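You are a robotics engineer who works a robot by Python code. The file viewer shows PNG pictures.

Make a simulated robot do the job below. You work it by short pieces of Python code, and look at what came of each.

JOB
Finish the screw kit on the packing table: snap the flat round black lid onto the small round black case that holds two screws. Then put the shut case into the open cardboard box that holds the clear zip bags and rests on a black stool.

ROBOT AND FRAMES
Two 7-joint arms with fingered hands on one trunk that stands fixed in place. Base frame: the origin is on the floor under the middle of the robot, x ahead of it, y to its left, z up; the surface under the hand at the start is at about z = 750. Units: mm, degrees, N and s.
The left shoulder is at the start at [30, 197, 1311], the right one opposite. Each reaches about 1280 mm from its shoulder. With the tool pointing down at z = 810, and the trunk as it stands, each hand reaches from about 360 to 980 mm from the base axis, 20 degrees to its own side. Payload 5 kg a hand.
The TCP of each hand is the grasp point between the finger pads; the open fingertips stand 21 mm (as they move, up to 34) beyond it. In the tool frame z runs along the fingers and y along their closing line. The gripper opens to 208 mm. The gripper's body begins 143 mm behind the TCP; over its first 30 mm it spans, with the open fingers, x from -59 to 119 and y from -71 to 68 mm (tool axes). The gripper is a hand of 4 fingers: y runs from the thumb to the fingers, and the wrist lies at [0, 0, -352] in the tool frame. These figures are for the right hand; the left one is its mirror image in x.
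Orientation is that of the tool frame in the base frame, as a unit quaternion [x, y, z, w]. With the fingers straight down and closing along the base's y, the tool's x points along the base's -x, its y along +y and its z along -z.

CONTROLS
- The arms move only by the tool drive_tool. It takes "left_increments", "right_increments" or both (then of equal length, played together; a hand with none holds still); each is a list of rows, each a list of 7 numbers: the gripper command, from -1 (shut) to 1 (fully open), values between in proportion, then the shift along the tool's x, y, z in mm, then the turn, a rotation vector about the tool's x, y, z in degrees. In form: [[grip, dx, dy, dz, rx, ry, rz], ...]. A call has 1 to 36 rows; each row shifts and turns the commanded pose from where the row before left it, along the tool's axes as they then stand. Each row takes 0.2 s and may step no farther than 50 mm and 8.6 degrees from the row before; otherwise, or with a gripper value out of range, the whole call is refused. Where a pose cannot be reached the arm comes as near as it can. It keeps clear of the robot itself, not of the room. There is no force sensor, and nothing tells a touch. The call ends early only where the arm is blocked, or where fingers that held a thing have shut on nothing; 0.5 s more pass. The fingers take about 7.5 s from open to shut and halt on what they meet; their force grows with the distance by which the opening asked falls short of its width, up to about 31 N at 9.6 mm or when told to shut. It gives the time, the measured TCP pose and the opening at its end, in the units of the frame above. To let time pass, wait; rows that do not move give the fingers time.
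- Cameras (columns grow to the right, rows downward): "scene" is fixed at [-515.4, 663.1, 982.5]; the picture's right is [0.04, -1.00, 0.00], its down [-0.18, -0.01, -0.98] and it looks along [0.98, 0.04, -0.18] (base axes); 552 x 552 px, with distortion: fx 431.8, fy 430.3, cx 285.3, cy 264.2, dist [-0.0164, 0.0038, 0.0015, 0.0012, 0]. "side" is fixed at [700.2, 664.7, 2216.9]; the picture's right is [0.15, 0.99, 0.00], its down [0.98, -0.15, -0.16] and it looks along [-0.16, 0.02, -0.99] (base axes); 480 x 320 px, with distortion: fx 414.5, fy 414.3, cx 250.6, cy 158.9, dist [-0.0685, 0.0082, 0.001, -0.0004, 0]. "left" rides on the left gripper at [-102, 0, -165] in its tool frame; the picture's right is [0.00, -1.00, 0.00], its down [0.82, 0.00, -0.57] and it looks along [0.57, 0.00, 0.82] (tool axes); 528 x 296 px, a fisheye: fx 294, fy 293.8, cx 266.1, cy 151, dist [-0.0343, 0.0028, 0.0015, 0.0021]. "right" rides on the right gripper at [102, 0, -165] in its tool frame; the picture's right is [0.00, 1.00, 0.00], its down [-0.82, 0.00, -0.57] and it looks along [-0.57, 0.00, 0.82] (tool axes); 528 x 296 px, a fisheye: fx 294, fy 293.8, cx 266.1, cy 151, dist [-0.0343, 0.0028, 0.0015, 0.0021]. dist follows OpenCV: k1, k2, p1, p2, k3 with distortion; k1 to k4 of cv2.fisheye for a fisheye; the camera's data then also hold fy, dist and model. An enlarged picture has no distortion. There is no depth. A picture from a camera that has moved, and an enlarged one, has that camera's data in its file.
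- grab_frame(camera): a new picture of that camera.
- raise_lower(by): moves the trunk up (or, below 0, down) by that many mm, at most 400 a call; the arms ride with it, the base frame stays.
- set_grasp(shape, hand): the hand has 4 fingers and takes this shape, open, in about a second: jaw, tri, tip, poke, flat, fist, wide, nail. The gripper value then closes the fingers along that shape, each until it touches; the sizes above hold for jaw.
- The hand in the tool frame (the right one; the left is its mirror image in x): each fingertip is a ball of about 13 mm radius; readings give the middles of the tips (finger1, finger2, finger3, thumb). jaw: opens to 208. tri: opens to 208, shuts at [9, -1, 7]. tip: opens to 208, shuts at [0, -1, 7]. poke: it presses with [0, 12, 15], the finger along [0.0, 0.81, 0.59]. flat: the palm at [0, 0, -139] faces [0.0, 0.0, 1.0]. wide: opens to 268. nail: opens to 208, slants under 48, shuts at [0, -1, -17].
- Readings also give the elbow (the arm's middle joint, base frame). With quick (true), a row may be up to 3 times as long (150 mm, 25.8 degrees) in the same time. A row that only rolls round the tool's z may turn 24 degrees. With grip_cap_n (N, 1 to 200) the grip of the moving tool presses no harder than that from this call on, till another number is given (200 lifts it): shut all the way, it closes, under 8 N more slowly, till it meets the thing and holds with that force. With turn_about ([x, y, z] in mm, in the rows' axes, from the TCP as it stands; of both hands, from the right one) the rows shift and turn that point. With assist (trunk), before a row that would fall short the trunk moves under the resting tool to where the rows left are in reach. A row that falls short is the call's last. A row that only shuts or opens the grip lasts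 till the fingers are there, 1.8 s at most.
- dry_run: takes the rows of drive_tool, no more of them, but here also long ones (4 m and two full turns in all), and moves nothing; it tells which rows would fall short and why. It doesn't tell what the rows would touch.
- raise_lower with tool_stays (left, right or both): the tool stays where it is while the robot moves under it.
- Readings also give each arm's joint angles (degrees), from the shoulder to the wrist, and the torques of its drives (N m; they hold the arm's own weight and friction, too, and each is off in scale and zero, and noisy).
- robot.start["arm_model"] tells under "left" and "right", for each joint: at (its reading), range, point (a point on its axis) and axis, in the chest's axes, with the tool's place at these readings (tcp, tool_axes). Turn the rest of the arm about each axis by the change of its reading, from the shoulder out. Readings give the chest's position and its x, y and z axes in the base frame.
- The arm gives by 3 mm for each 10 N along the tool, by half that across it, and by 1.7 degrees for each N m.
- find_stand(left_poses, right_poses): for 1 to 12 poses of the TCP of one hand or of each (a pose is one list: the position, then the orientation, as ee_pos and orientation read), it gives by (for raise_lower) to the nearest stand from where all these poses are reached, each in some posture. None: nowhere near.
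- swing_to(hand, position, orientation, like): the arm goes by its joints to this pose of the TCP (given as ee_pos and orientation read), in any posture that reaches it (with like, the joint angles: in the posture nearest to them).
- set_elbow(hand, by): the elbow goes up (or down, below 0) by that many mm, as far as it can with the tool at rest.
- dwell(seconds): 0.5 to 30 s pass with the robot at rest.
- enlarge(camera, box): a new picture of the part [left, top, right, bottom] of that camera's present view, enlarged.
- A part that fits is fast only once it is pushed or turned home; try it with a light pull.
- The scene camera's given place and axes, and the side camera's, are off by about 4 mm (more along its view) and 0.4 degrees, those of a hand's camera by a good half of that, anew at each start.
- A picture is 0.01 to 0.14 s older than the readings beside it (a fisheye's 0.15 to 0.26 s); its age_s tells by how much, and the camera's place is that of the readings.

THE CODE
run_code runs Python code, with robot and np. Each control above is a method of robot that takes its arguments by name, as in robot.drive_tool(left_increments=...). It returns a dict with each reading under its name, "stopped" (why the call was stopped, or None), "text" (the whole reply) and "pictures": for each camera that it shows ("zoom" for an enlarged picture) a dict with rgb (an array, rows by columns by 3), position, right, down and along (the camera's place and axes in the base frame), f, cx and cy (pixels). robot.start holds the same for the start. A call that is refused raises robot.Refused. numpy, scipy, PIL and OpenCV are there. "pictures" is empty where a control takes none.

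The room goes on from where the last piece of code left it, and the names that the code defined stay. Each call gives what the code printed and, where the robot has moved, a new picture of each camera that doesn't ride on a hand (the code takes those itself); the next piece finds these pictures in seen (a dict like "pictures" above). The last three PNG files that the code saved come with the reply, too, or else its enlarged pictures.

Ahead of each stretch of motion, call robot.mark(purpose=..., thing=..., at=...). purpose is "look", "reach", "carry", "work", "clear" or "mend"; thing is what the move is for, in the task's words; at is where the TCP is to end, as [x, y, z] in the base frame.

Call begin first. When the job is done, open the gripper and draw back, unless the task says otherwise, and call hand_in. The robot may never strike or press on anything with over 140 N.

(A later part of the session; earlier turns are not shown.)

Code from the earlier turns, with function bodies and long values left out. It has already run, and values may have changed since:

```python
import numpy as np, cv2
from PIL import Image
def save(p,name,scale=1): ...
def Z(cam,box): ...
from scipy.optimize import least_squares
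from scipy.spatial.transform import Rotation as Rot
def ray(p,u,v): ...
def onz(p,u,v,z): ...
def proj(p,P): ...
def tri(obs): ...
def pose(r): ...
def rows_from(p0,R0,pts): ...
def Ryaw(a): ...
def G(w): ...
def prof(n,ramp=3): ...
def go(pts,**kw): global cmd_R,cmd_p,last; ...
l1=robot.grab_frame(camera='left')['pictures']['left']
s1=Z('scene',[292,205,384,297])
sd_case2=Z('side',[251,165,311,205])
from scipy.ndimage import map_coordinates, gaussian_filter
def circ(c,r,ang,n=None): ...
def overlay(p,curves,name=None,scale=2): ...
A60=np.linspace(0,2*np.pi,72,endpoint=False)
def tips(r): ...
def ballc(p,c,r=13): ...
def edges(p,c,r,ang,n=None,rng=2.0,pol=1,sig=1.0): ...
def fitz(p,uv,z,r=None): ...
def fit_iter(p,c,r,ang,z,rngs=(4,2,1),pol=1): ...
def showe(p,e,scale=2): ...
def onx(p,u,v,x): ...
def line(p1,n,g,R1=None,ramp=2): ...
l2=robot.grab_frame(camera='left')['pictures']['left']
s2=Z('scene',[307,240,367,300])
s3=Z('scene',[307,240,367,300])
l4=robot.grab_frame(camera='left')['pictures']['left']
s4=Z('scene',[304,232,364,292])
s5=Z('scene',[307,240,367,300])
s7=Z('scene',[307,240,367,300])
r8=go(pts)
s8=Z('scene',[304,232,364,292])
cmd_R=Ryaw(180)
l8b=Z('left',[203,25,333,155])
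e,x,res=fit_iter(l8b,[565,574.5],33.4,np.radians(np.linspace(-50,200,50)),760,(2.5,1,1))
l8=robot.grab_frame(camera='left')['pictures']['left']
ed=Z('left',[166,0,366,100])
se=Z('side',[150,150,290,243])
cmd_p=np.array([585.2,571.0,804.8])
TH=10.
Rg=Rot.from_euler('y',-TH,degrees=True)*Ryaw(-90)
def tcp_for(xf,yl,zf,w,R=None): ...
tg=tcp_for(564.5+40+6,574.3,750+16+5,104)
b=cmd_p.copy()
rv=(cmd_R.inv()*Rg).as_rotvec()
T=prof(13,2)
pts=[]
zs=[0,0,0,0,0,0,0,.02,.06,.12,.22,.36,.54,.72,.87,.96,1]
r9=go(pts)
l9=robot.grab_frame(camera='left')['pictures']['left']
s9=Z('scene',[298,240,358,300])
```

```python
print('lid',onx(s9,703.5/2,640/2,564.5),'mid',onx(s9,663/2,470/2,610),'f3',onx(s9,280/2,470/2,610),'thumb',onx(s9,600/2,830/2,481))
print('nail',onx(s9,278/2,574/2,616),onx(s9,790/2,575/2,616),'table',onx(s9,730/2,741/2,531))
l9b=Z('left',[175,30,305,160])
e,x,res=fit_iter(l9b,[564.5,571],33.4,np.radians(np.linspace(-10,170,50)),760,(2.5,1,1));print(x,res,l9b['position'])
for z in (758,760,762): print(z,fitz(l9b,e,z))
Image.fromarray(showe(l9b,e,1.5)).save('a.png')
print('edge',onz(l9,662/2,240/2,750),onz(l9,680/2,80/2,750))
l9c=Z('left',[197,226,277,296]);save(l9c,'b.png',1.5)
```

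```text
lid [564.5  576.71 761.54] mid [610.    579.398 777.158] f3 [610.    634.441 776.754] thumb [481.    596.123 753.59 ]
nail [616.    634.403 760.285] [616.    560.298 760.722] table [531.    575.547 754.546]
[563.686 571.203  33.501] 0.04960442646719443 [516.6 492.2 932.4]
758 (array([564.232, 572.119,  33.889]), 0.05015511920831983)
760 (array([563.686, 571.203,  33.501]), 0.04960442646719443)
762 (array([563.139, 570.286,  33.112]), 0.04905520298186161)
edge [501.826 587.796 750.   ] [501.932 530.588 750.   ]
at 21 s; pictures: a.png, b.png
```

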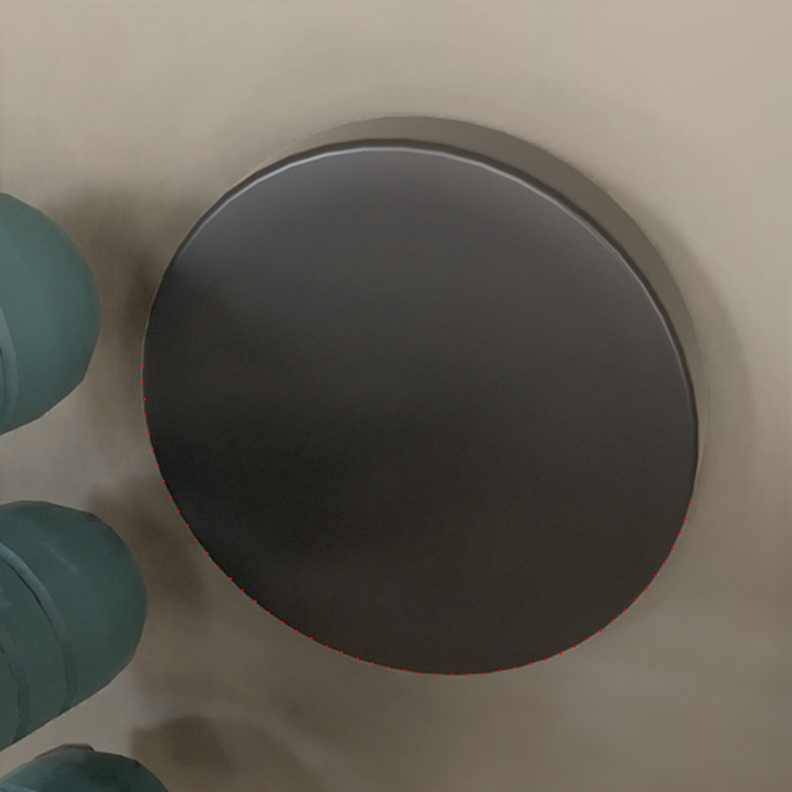

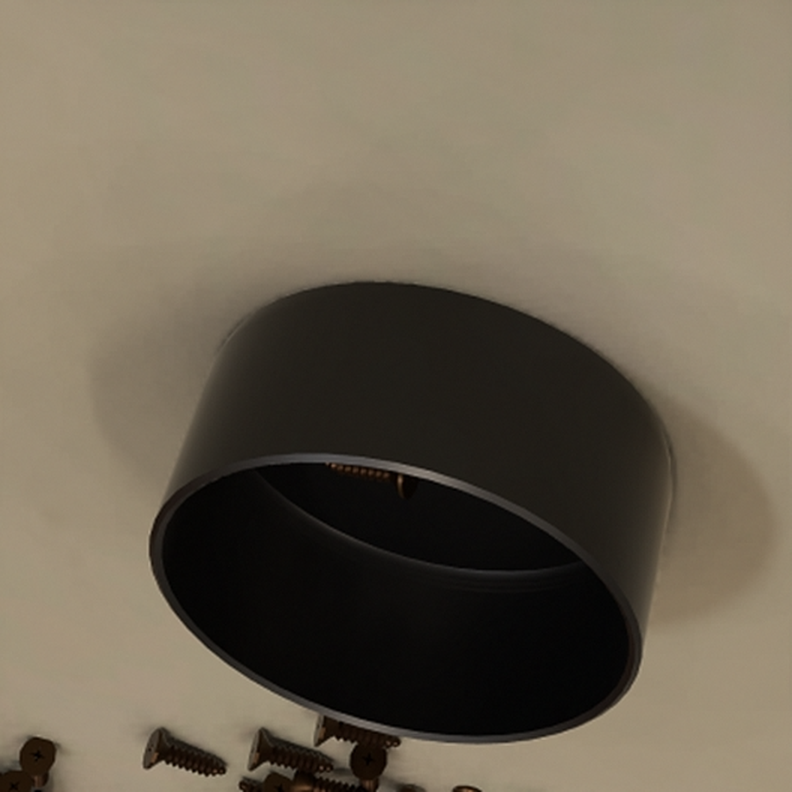

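```python
YL=571.6
pts=[]
for w,xf,yl,zf in ((104,610,573,768.8),(100,607,YL,766.6)): pts.append((G(w),tcp_for(xf,yl,zf,w),Rg))
for i in range(1,9):
    w=100-34*i/8;xf=607+(570-607)*i/8
    pts.append((G(w),tcp_for(xf,YL,766.4,w),Rg))
robot.mark(purpose='mend',thing='flat round black lid',at=[float(v) for v in pts[-1][1].round(1)])
r10=go(pts)
l10=robot.grab_frame(camera='left')['pictures']['left'];save(l10,'a.png',2)
s10=Z('scene',[300,244,360,304]);save(s10,'b.png',2)
l10b=Z('left',[193,40,343,190]);save(l10b,'c.png',1.5)
print(tips(r10))
```

```text
stopped None cmd [523.622 590.1   766.244]
  clock 23.1
  left_ee_pos [524.4, 589.8, 765.7]
  left_orientation [0.703, 0.706, 0.06, 0.063]
  left_width 67.0
  left_fingertips [[-38.1, 47.7, 7.1], [0.0, 46.5, 8.7], [37.1, 46.1, 8.0], [-0.3, -48.9, 5.8]]
  left_joint angles [41.4, 43.4, -5.0, 107.9, -23.3, 8.1, -23.4]
  left_joint torques [-9.52, -44.88, 5.02, -7.54, 0.13, -1.0, 0.54]
  chest position [5.4, 3.2, 1308.4]
[[572.755 551.892 767.147]
 [571.704 589.98  765.188]
 [571.045 627.08  765.638]
 [477.246 589.253 751.517]]
at 23 s; pictures: scene, side, a.png, b.png, c.png
```

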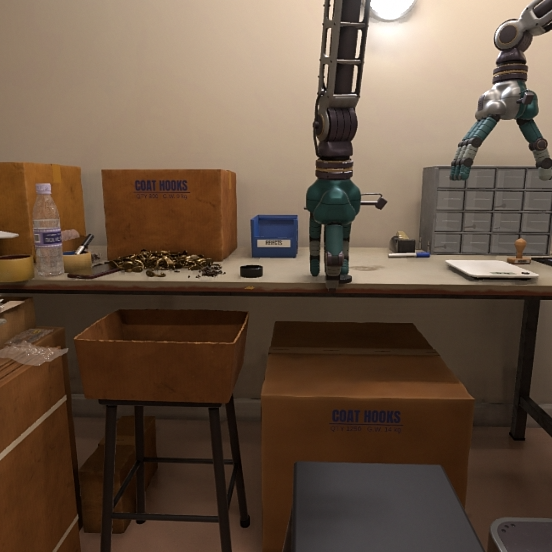

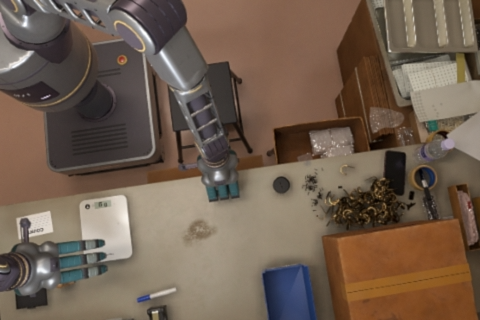

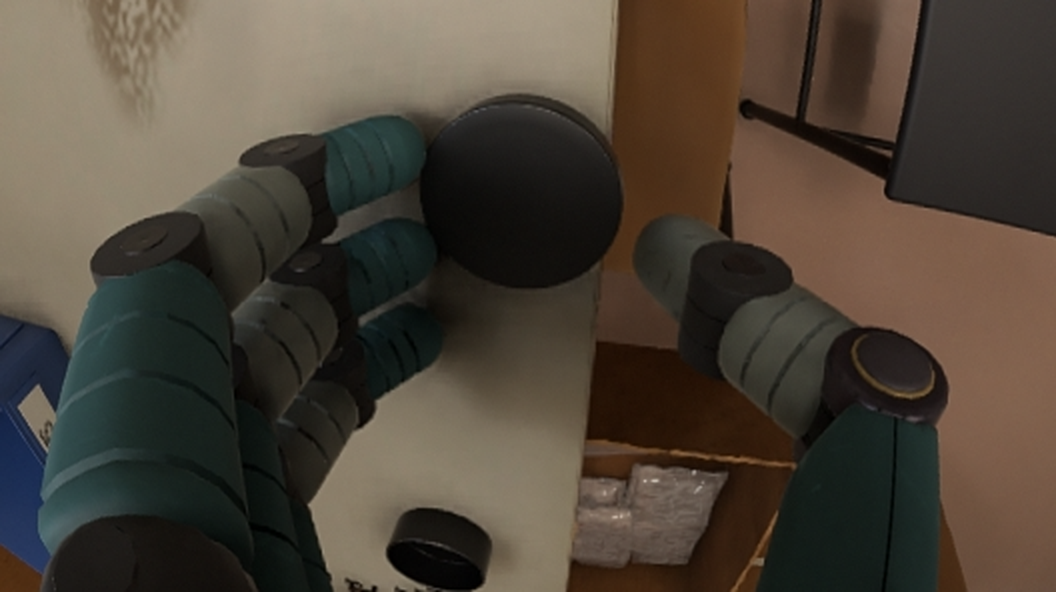

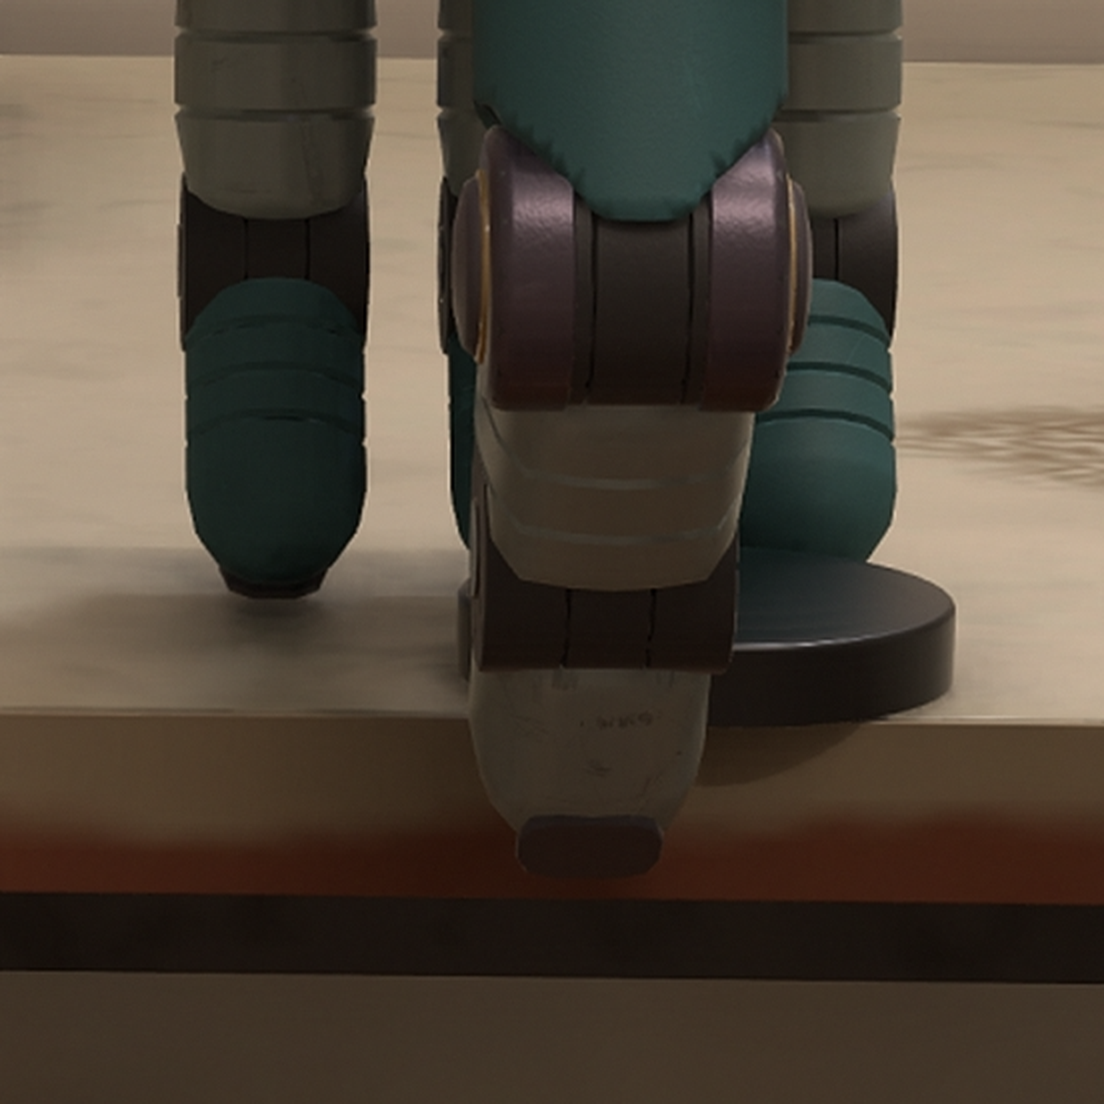

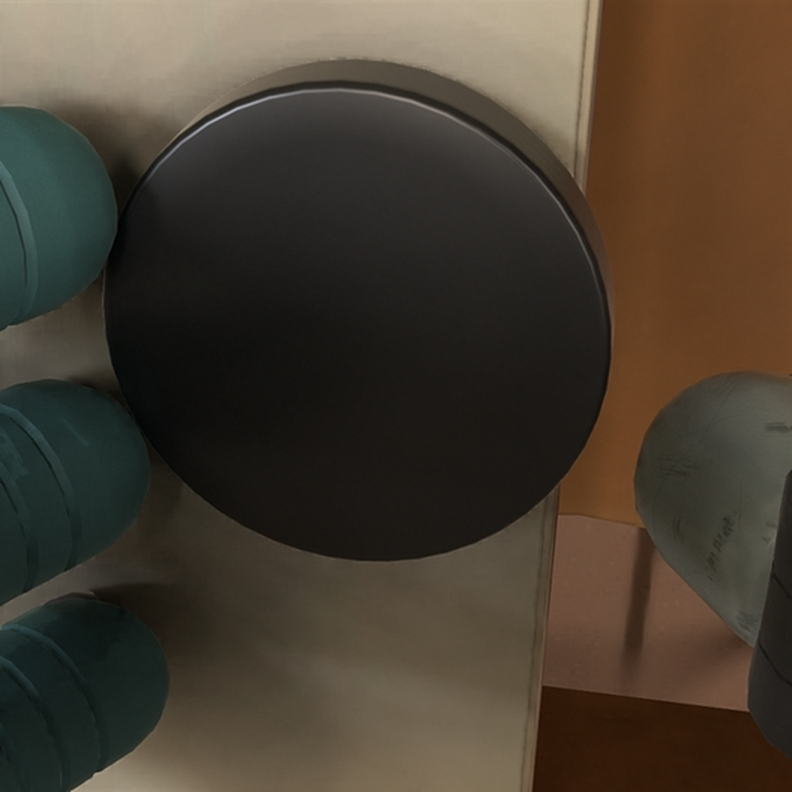

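```python
print('nail',onx(s10,273/2,598/2,574))
robot.mark(purpose='mend',thing='flat round black lid',at=[523,590,765])
b=cmd_p.copy()
pts=[(G(60),b+[-0.7,0,0],Rg),(G(56),b+[-0.7,0,-1.3],Rg)]+[(G(40),b+[-0.7,0,-1.3],Rg)]*2
r11=go(pts,grip_cap_n=7)
s11=Z('scene',[300,244,360,304]);save(s11,'b.png',2)
l11b=Z('left',[193,40,343,190]);save(l11b,'c.png',1.5)
print(tips(r11))
```

```text
nail [574.    630.858 754.648]
stopped None cmd [522.922 590.1   764.944]
  clock 25.4
  left_ee_pos [524.0, 589.5, 765.9]
  left_orientation [0.702, 0.707, 0.061, 0.064]
  left_width 53.4
  left_fingertips [[-37.6, 41.4, 8.0], [-0.2, 40.0, 8.4], [36.0, 36.3, 6.9], [-0.2, -41.2, 5.2]]
  left_joint angles [41.5, 43.3, -5.1, 108.2, -23.4, 7.7, -23.4]
  left_joint torques [-7.14, -44.02, 4.92, -7.4, 0.08, -0.64, 0.65]
  chest position [5.3, 3.1, 1308.5]
[[566.412 552.18  765.495]
 [564.855 589.566 764.673]
 [560.707 625.743 765.323]
 [484.361 588.976 753.53 ]]
at 25 s; pictures: scene, side, b.png, c.png
```

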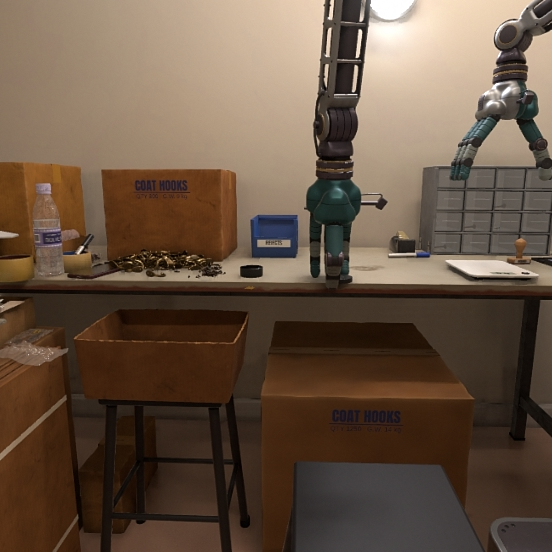

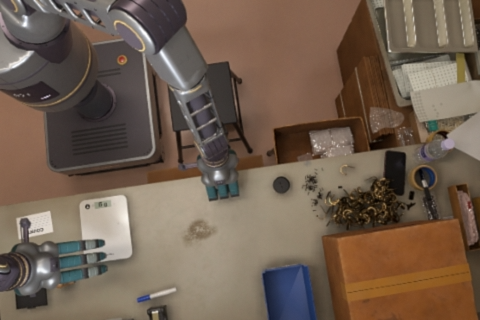

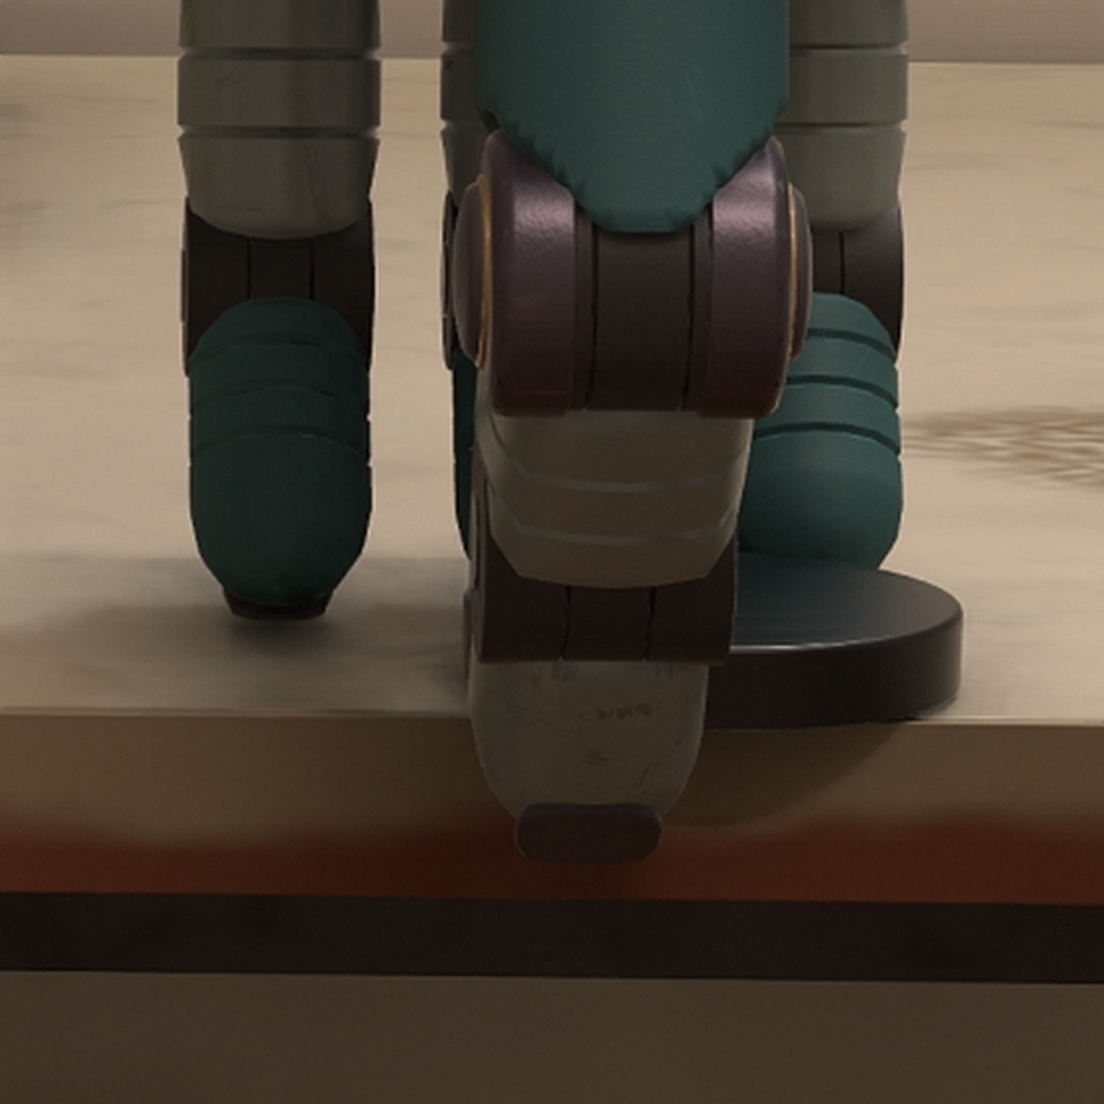

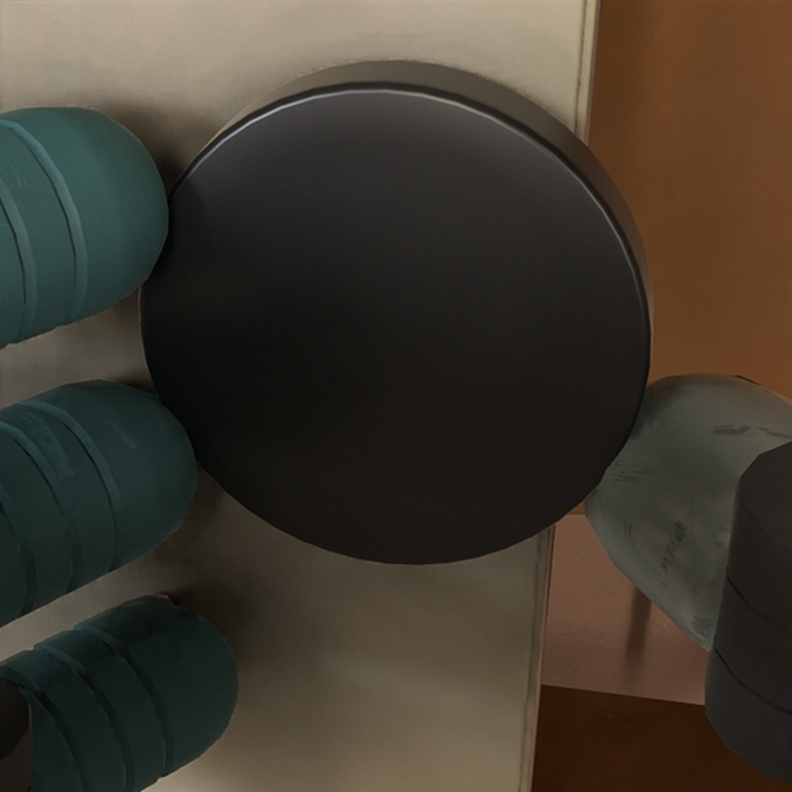

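```python
robot.mark(purpose='carry',thing='flat round black lid',at=[538,598,799])
b=cmd_p.copy()
pts=[(G(40),b+np.array(d),Rg) for d in ((0,0,3),(0,0,10),(1,0,19),(7,3,28),(15,8,34))]
r12=go(pts)
l12b=Z('left',[193,40,343,190]);save(l12b,'c.png',1.5)
s12=Z('scene',[297,232,357,292]);save(s12,'b.png',2)
```

```text
stopped None cmd [537.922 598.1   798.944]
  clock 26.8
  left_ee_pos [537.0, 598.2, 800.1]
  left_orientation [0.702, 0.707, 0.058, 0.062]
  left_width 53.0
  left_fingertips [[-37.6, 41.4, 8.0], [-0.2, 40.0, 8.4], [36.7, 35.1, 7.2], [-0.2, -41.2, 5.2]]
  left_joint angles [41.5, 40.5, -3.5, 107.0, -22.8, 12.4, -23.8]
  left_joint torques [-9.69, -44.92, 6.57, -8.98, 0.14, -1.24, 0.67]
  chest position [5.4, 3.3, 1308.4]
at 27 s; pictures: scene, side, c.png, b.png
```

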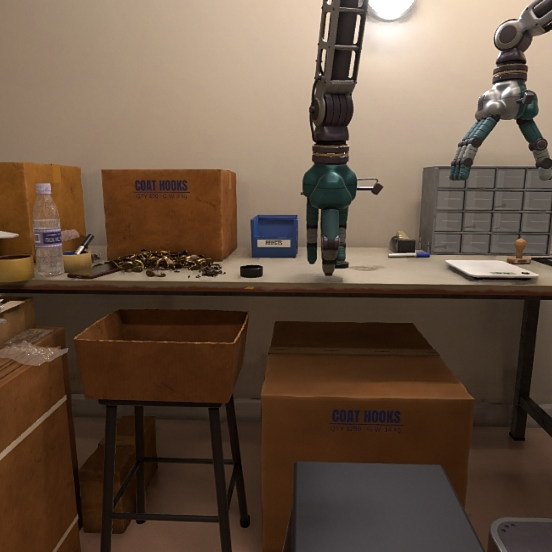

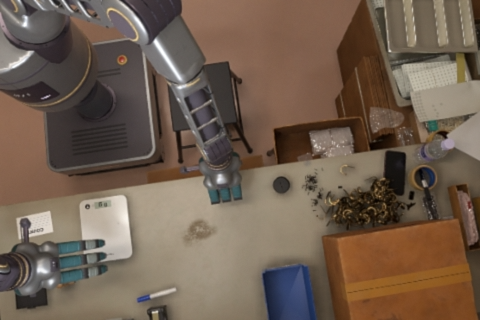

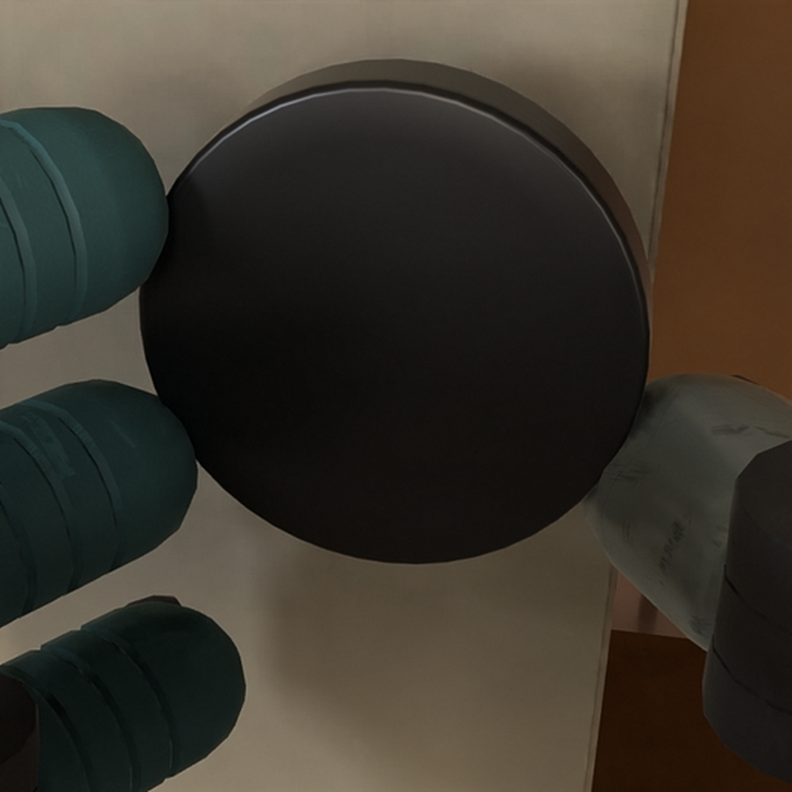

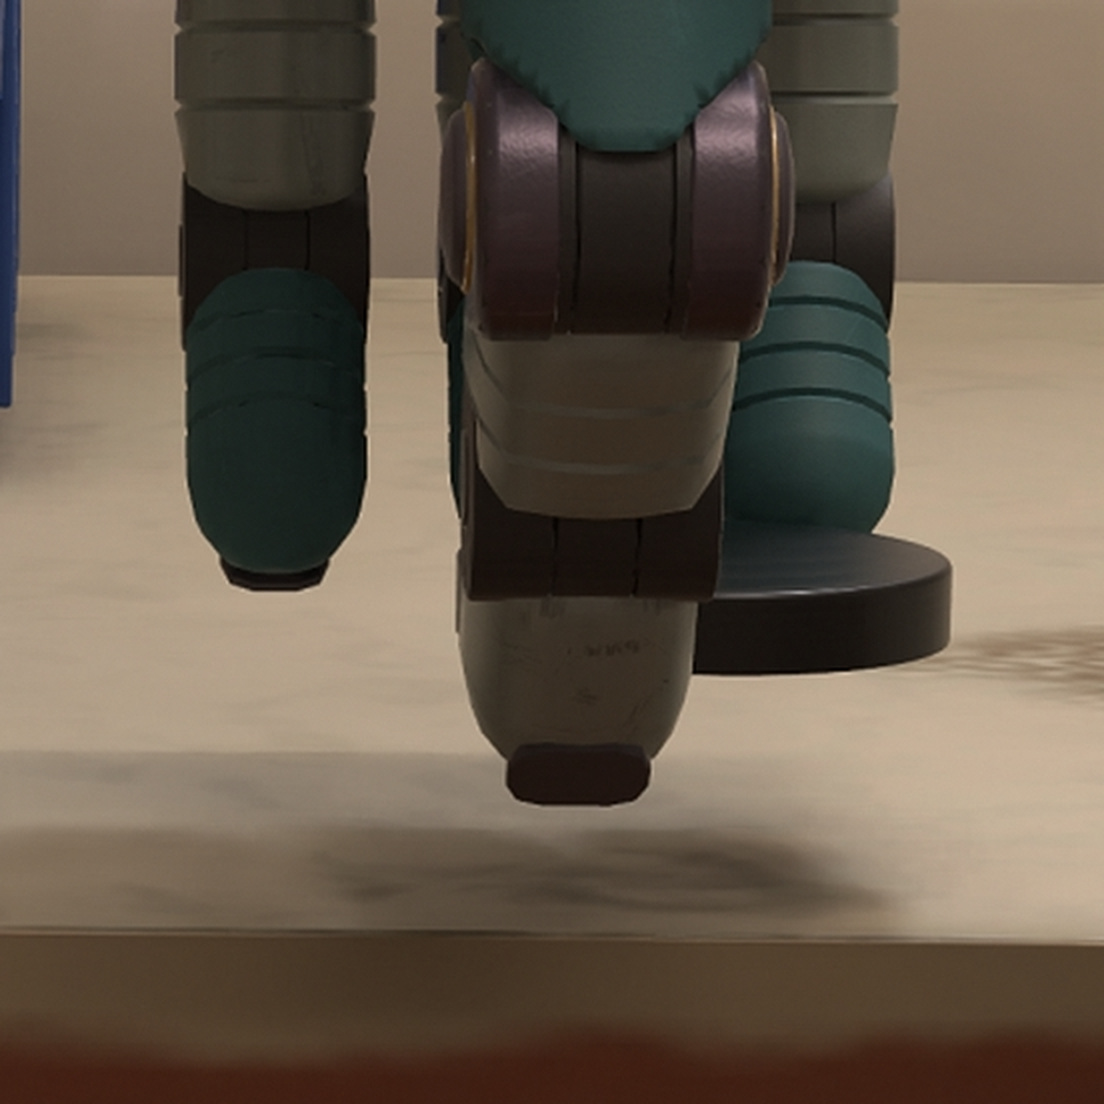

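```python
e,x,res=fit_iter(l11b,[525,570.5],33.4,np.radians(np.linspace(35,150,40)),760,(2.5,1,1));print(x,res,l11b['position'],fitz(l11b,e,760,33.5))
off=fitz(l11b,e,760,33.5)[0]-np.array([522.922,590.1]);print('lid - cmd',off)
l12c=Z('left',[185,205,275,290])
e,xc,res=fit_iter(l12c,[576,789],30,np.radians(np.linspace(10,170,40)),774,(4,2,1));print(xc,res,fitz(l12c,e,774,30))
tg=np.array([576.0-off[0],789-off[1],799.0])
robot.mark(purpose='carry',thing='flat round black lid',at=[float(v) for v in tg.round(1)])
r13=go(line(tg,11,G(40),ramp=3))
l13b=Z('left',[193,30,343,180]);overlay(l13b,[],'c.png',2)
s13=Z('scene',[219,232,279,292]);overlay(s13,[],'b.png',2);
```

```text
[524.648 569.901  33.633] 0.037664769559413 [495.5 489.2 929.4] (array([524.636, 570.055]), 0.035881935887317695)
lid - cmd [  1.714 -20.045]
[576.662 793.172  28.364] 0.7300553653208866 (array([576.293, 791.159]), 0.5848203782015737)
stopped None cmd [574.286 809.045 799.   ]
  clock 29.5
  left_ee_pos [572.9, 807.9, 800.1]
  left_orientation [0.704, 0.704, 0.062, 0.065]
  left_width 53.0
  left_fingertips [[-37.6, 41.4, 8.0], [-0.2, 40.0, 8.4], [36.7, 35.1, 7.2], [-0.2, -41.2, 5.2]]
  left_joint angles [58.5, 50.9, 9.9, 73.4, -18.7, 35.0, -42.1]
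  left_joint torques [-8.98, -55.6, 8.7, -16.05, 0.27, -0.85, 0.63]
  chest position [5.6, 3.7, 1310.1]
at 29 s; pictures: scene, side, c.png, b.png
```

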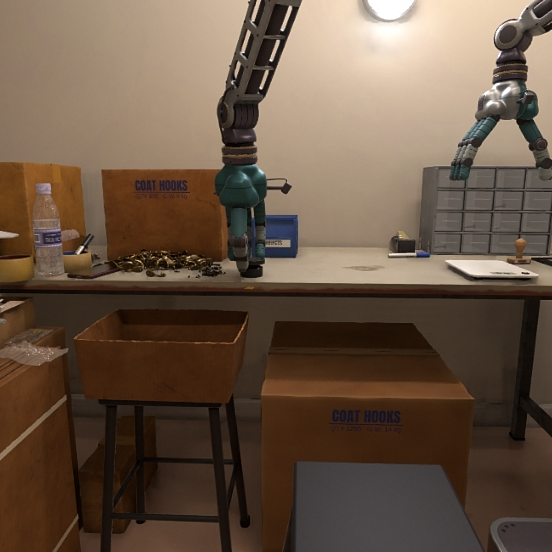

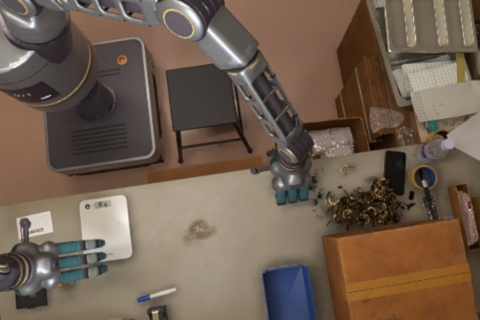

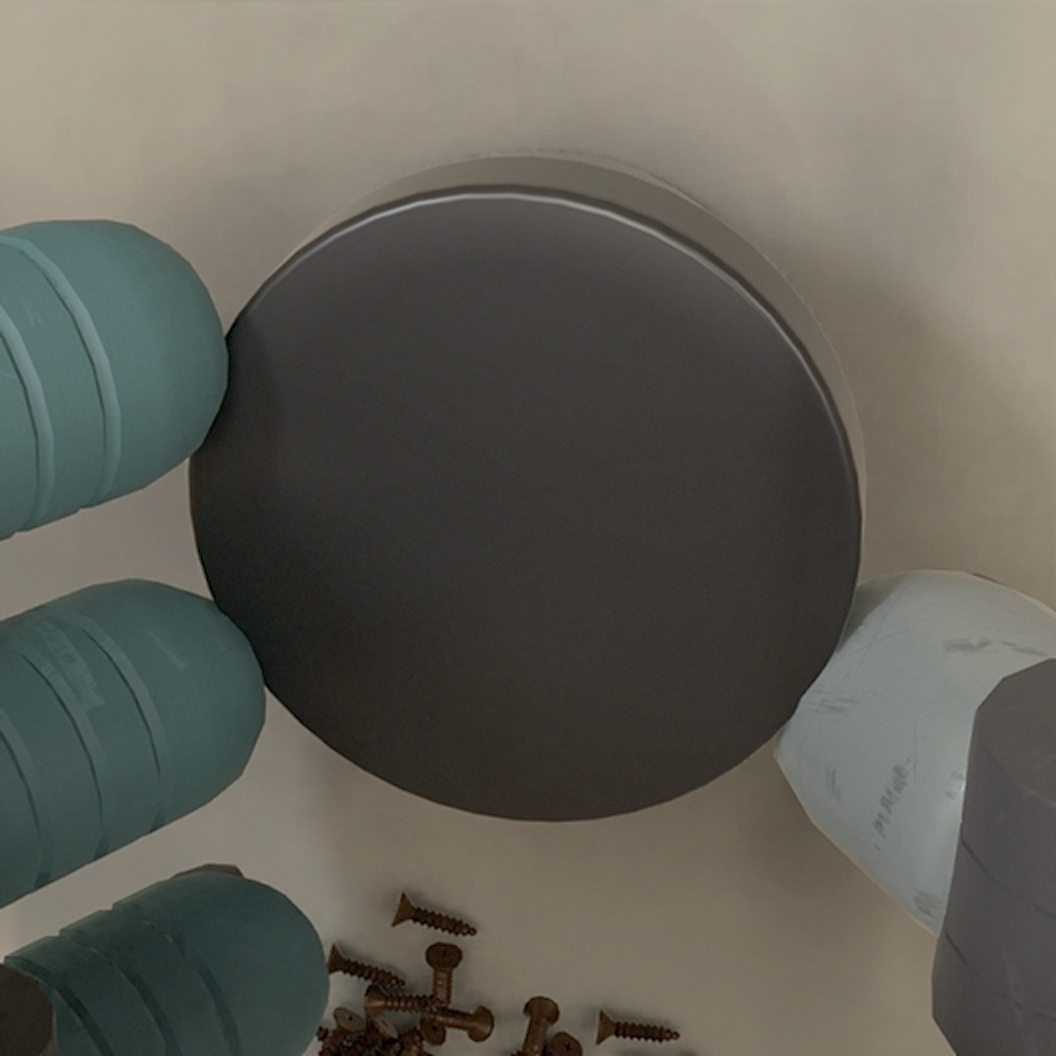

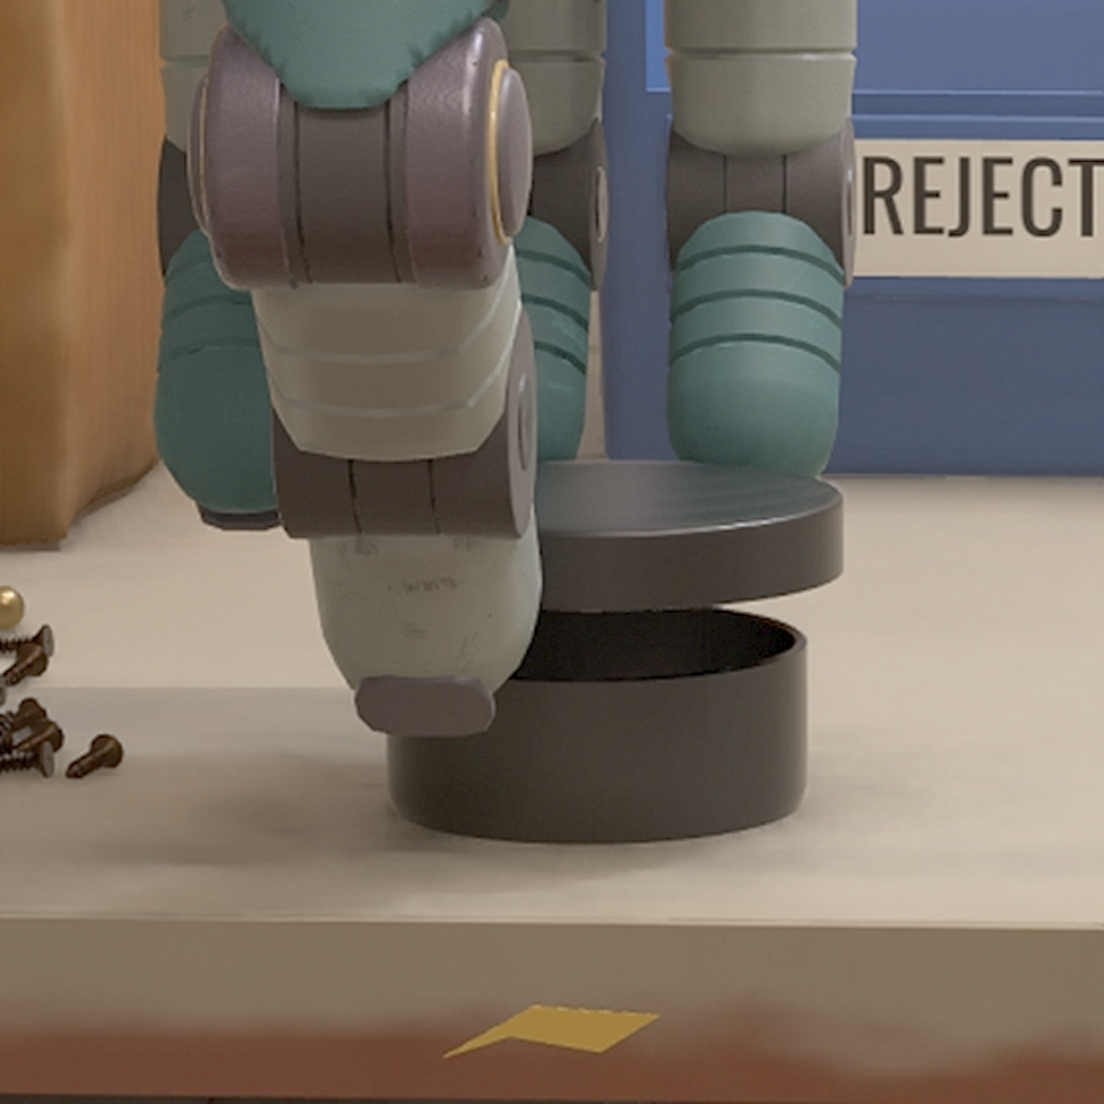

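```python
l13c=Z('left',[230,30,320,120])
g=l13c['rgb'].astype(float);lo,hi=np.percentile(g[:200],[3,99]);Image.fromarray(np.clip((g-lo)/(hi-lo)*255,0,255).astype(np.uint8)[:330]).resize((1056,660),Image.LANCZOS).save('a.png')
l13d=Z('left',[220,135,340,255]);overlay(l13d,[],'b.png',2)
overlay(sd_case2,[],'c.png',3)
s13b=Z('scene',[238,248,274,284])
l13=robot.grab_frame(camera='left')['pictures']['left']
```

```text
at 29 s; pictures: a.png, b.png, c.png
```

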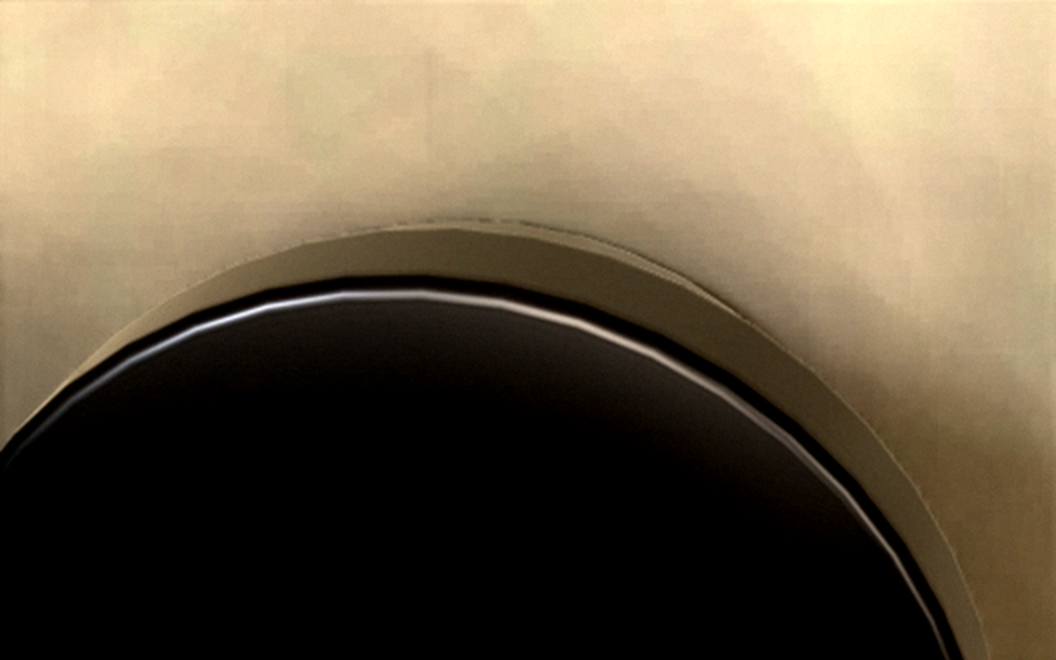

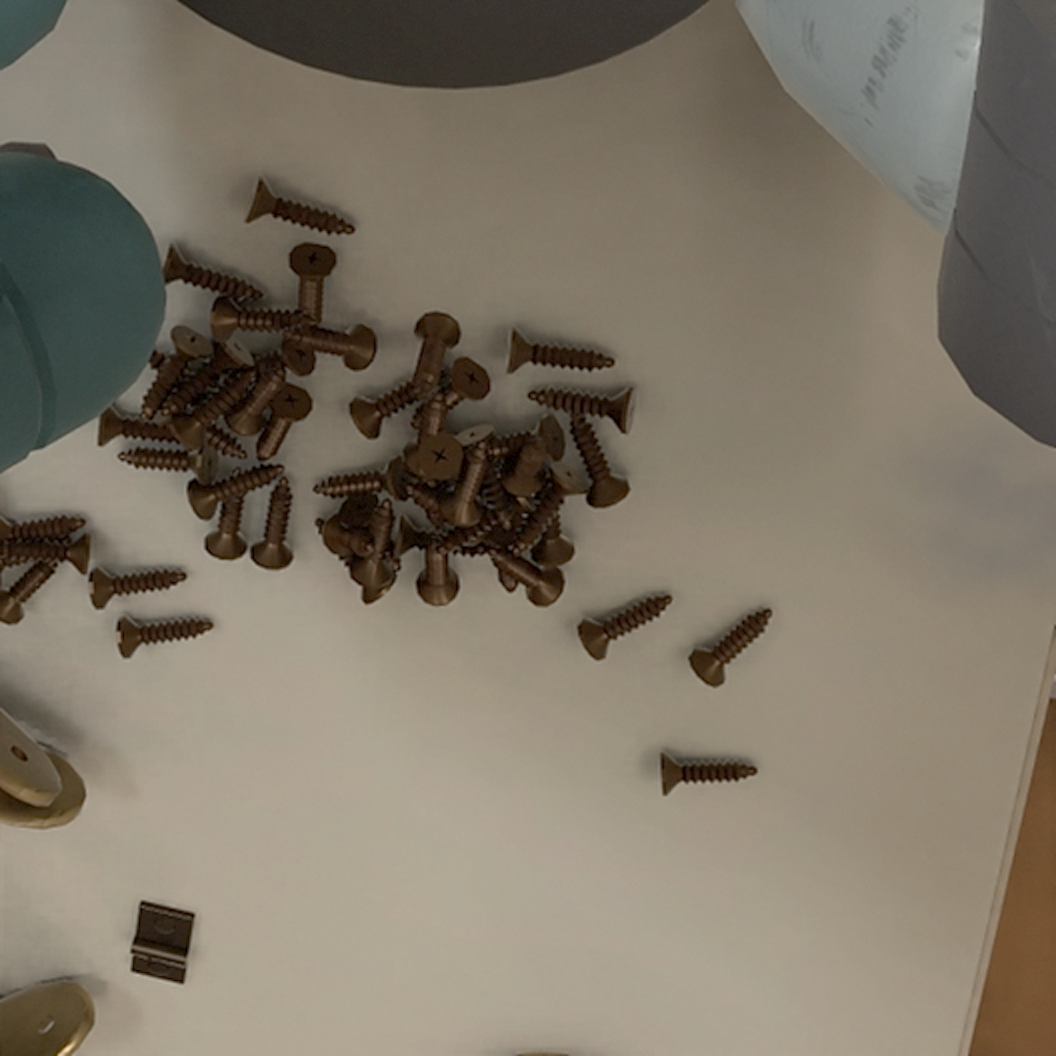

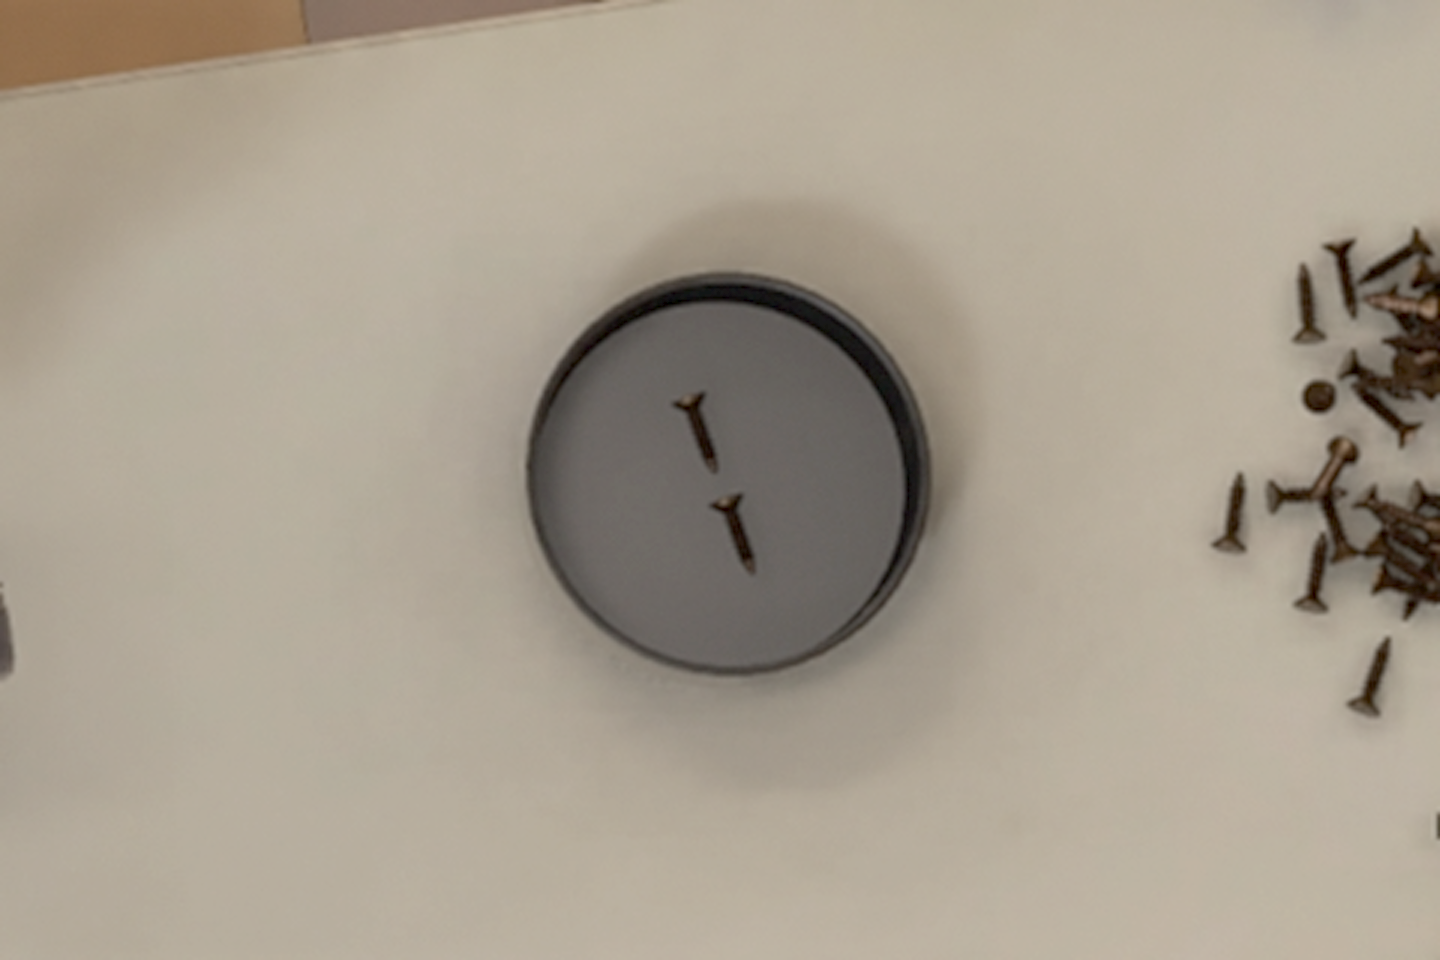

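```python
def px(u,v,s): return (u+.5)/s-.5,(v+.5)/s-.5
H=[(355,229,750.7),(254,200,752.5),(614,362,750.7),(511,351,752.5),(632,410,752.5)]
Sd=[(1241,473,750.7),(1229,546,752.5),(1303,263,750.7),(1308,338,752.5),(1339,243,752.5)]
Ph=np.array([onz(l13d,*px(u,v,2),z) for u,v,z in H]);Ps=np.array([onz(sd_case2,*px(u,v,3),z) for u,v,z in Sd])
print(Ph,Ps,Ph-Ps)
print('edge hand',onz(l13d,*px(1050,700,2),750),onz(l13d,*px(973,1050,2),750),'side',onz(sd_case2,*px(10,89,3),750),onz(sd_case2,*px(600,2,3),750))
e,xs,res=fit_iter(sd_case2,[574.6,793],30,A60,773.7,(2,1));print('case side',xs,res)
print('case in hand frame',xs[:2]+(Ph-Ps).mean(0)[:2])
e,x,res=fit_iter(l13b,[575,788],33.4,np.radians(np.r_[np.linspace(-8,15,8),np.linspace(40,140,40),np.linspace(168,182,5)]),794.3,(2.5,1,1));print('lid',x,res)
for z in (793,795,796): print(z,fitz(l13b,e,z))
foot=[(400,225),(440,220),(480,220),(520,223),(560,230),(600,241),(640,257),(680,277),(720,302)]
print('foot',np.array([onz(l13c,*px(u,v,2),750.5) for u,v in foot]))
P=np.array([onz(l13c,*px(u,v,2),750.5)[:2] for u,v in foot])
for rr_ in (29,29.5,30): print(least_squares(lambda c:np.linalg.norm(P-c,axis=1)-rr_,[575,790]).x)
print('scene gap: lid bottom front',onx(s13,*px(610,612,2),575-33.5),'lid top front',onx(s13,*px(610,535,2),575-33.5),'rim front',onx(s13,*px(610,683,2),545),'foot',onx(s13,*px(610,842,2),545))
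```

```text
[[586.55  871.333 750.7  ]
 [597.613 867.542 752.5  ]
 [556.617 885.988 750.7  ]
 [568.217 884.699 752.5  ]
 [554.061 891.219 752.5  ]] [[584.159 870.246 750.7  ]
 [594.713 866.37  752.5  ]
 [554.655 884.776 750.7  ]
 [565.995 883.298 752.5  ]
 [552.698 890.32  752.5  ]] [[2.391 1.086 0.   ]
 [2.901 1.171 0.   ]
 [1.962 1.212 0.   ]
 [2.222 1.401 0.   ]
 [1.363 0.9   0.   ]]
edge hand [501.059 931.091 750.   ] [ 500.509 1000.694  750.   ] side [499.397 698.435 750.   ] [499.849 787.708 750.   ]
case side [574.601 793.028  29.638] 0.04508212699919589
case in hand frame [576.768 794.182]
lid [573.81  788.599  33.54 ] 0.026215462649112453
793 (array([574.038, 789.212,  33.798]), 0.02642391744039685)
795 (array([573.688, 788.269,  33.401]), 0.02610313185653723)
796 (array([573.512, 787.797,  33.203]), 0.025942553024648873)
foot [[583.747 763.47  750.5  ]
 [581.019 763.003 750.5  ]
 [578.301 762.861 750.5  ]
 [575.591 762.913 750.5  ]
 [572.881 763.222 750.5  ]
 [570.167 763.789 750.5  ]
 [567.438 764.679 750.5  ]
 [564.693 765.829 750.5  ]
 [561.919 767.31  750.5  ]]
[577.528 791.827]
[577.617 792.334]
[577.706 792.841]
scene gap: lid bottom front [541.5   788.391 788.921] lid top front [541.5   788.245 799.567] rim front [545.    788.941 778.397] foot [545.    789.245 756.148]
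at 29 s; pictures: none, as the robot has not moved
```

```python
print(l13b['position'],l13c['position'],l13b['along'],l13c['along'],l13b['right'],l13c['right'])
l13e=Z('left',[193,30,343,180]);print(l13e['position'])
LA=np.radians(np.r_[np.linspace(-8,15,8),np.linspace(40,140,40),np.linspace(168,182,5)])
e,x,res=fit_iter(l13e,[575,788],33.4,LA,794.3,(2.5,1,1));print('lid',x,res)
s13c=Z('scene',[219,232,279,292])
def edge_u(p,v0,v1,u0,u1,pol=1):
    g=p['rgb'].astype(float).mean(2)[v0:v1,u0:u1].mean(0);d=np.clip(pol*np.diff(g),0,None);i=np.argmax(d);j=np.arange(max(i-2,0),min(i+3,len(d)))
    return u0+.5+(d[j]*j).sum()/d[j].sum()
for p in (s13,s13c):
    a=edge_u(p,258,280,412,432);b=edge_u(p,328,350,394,414);c=edge_u(p,372,390,184,204,-1)
    print(a,b,c,onx(p,a,269,577),onx(p,b,339,580),onx(p,c,381,573))
overlay(s13b,[],'a.png',2);
```

```text
[544.2 708.9 963.3] [544.2 708.9 963.3] [ 0.141  0.568 -0.811] [ 0.141  0.568 -0.811] [-0.984 -0.008 -0.177] [-0.984 -0.008 -0.177]
[544.2 708.9 963.3]
lid [573.809 788.598  33.54 ] 0.02530007798019085
420.98515908605594 402.8746869581969 193.3354114713217 [577.    759.684 793.151] [580.    765.249 772.521] [573.    823.953 761.354]
420.9780196329492 402.88012709416523 193.3379725799751 [577.    759.686 793.151] [580.    765.248 772.521] [573.    823.952 761.354]
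at 29 s; pictures: a.png
```

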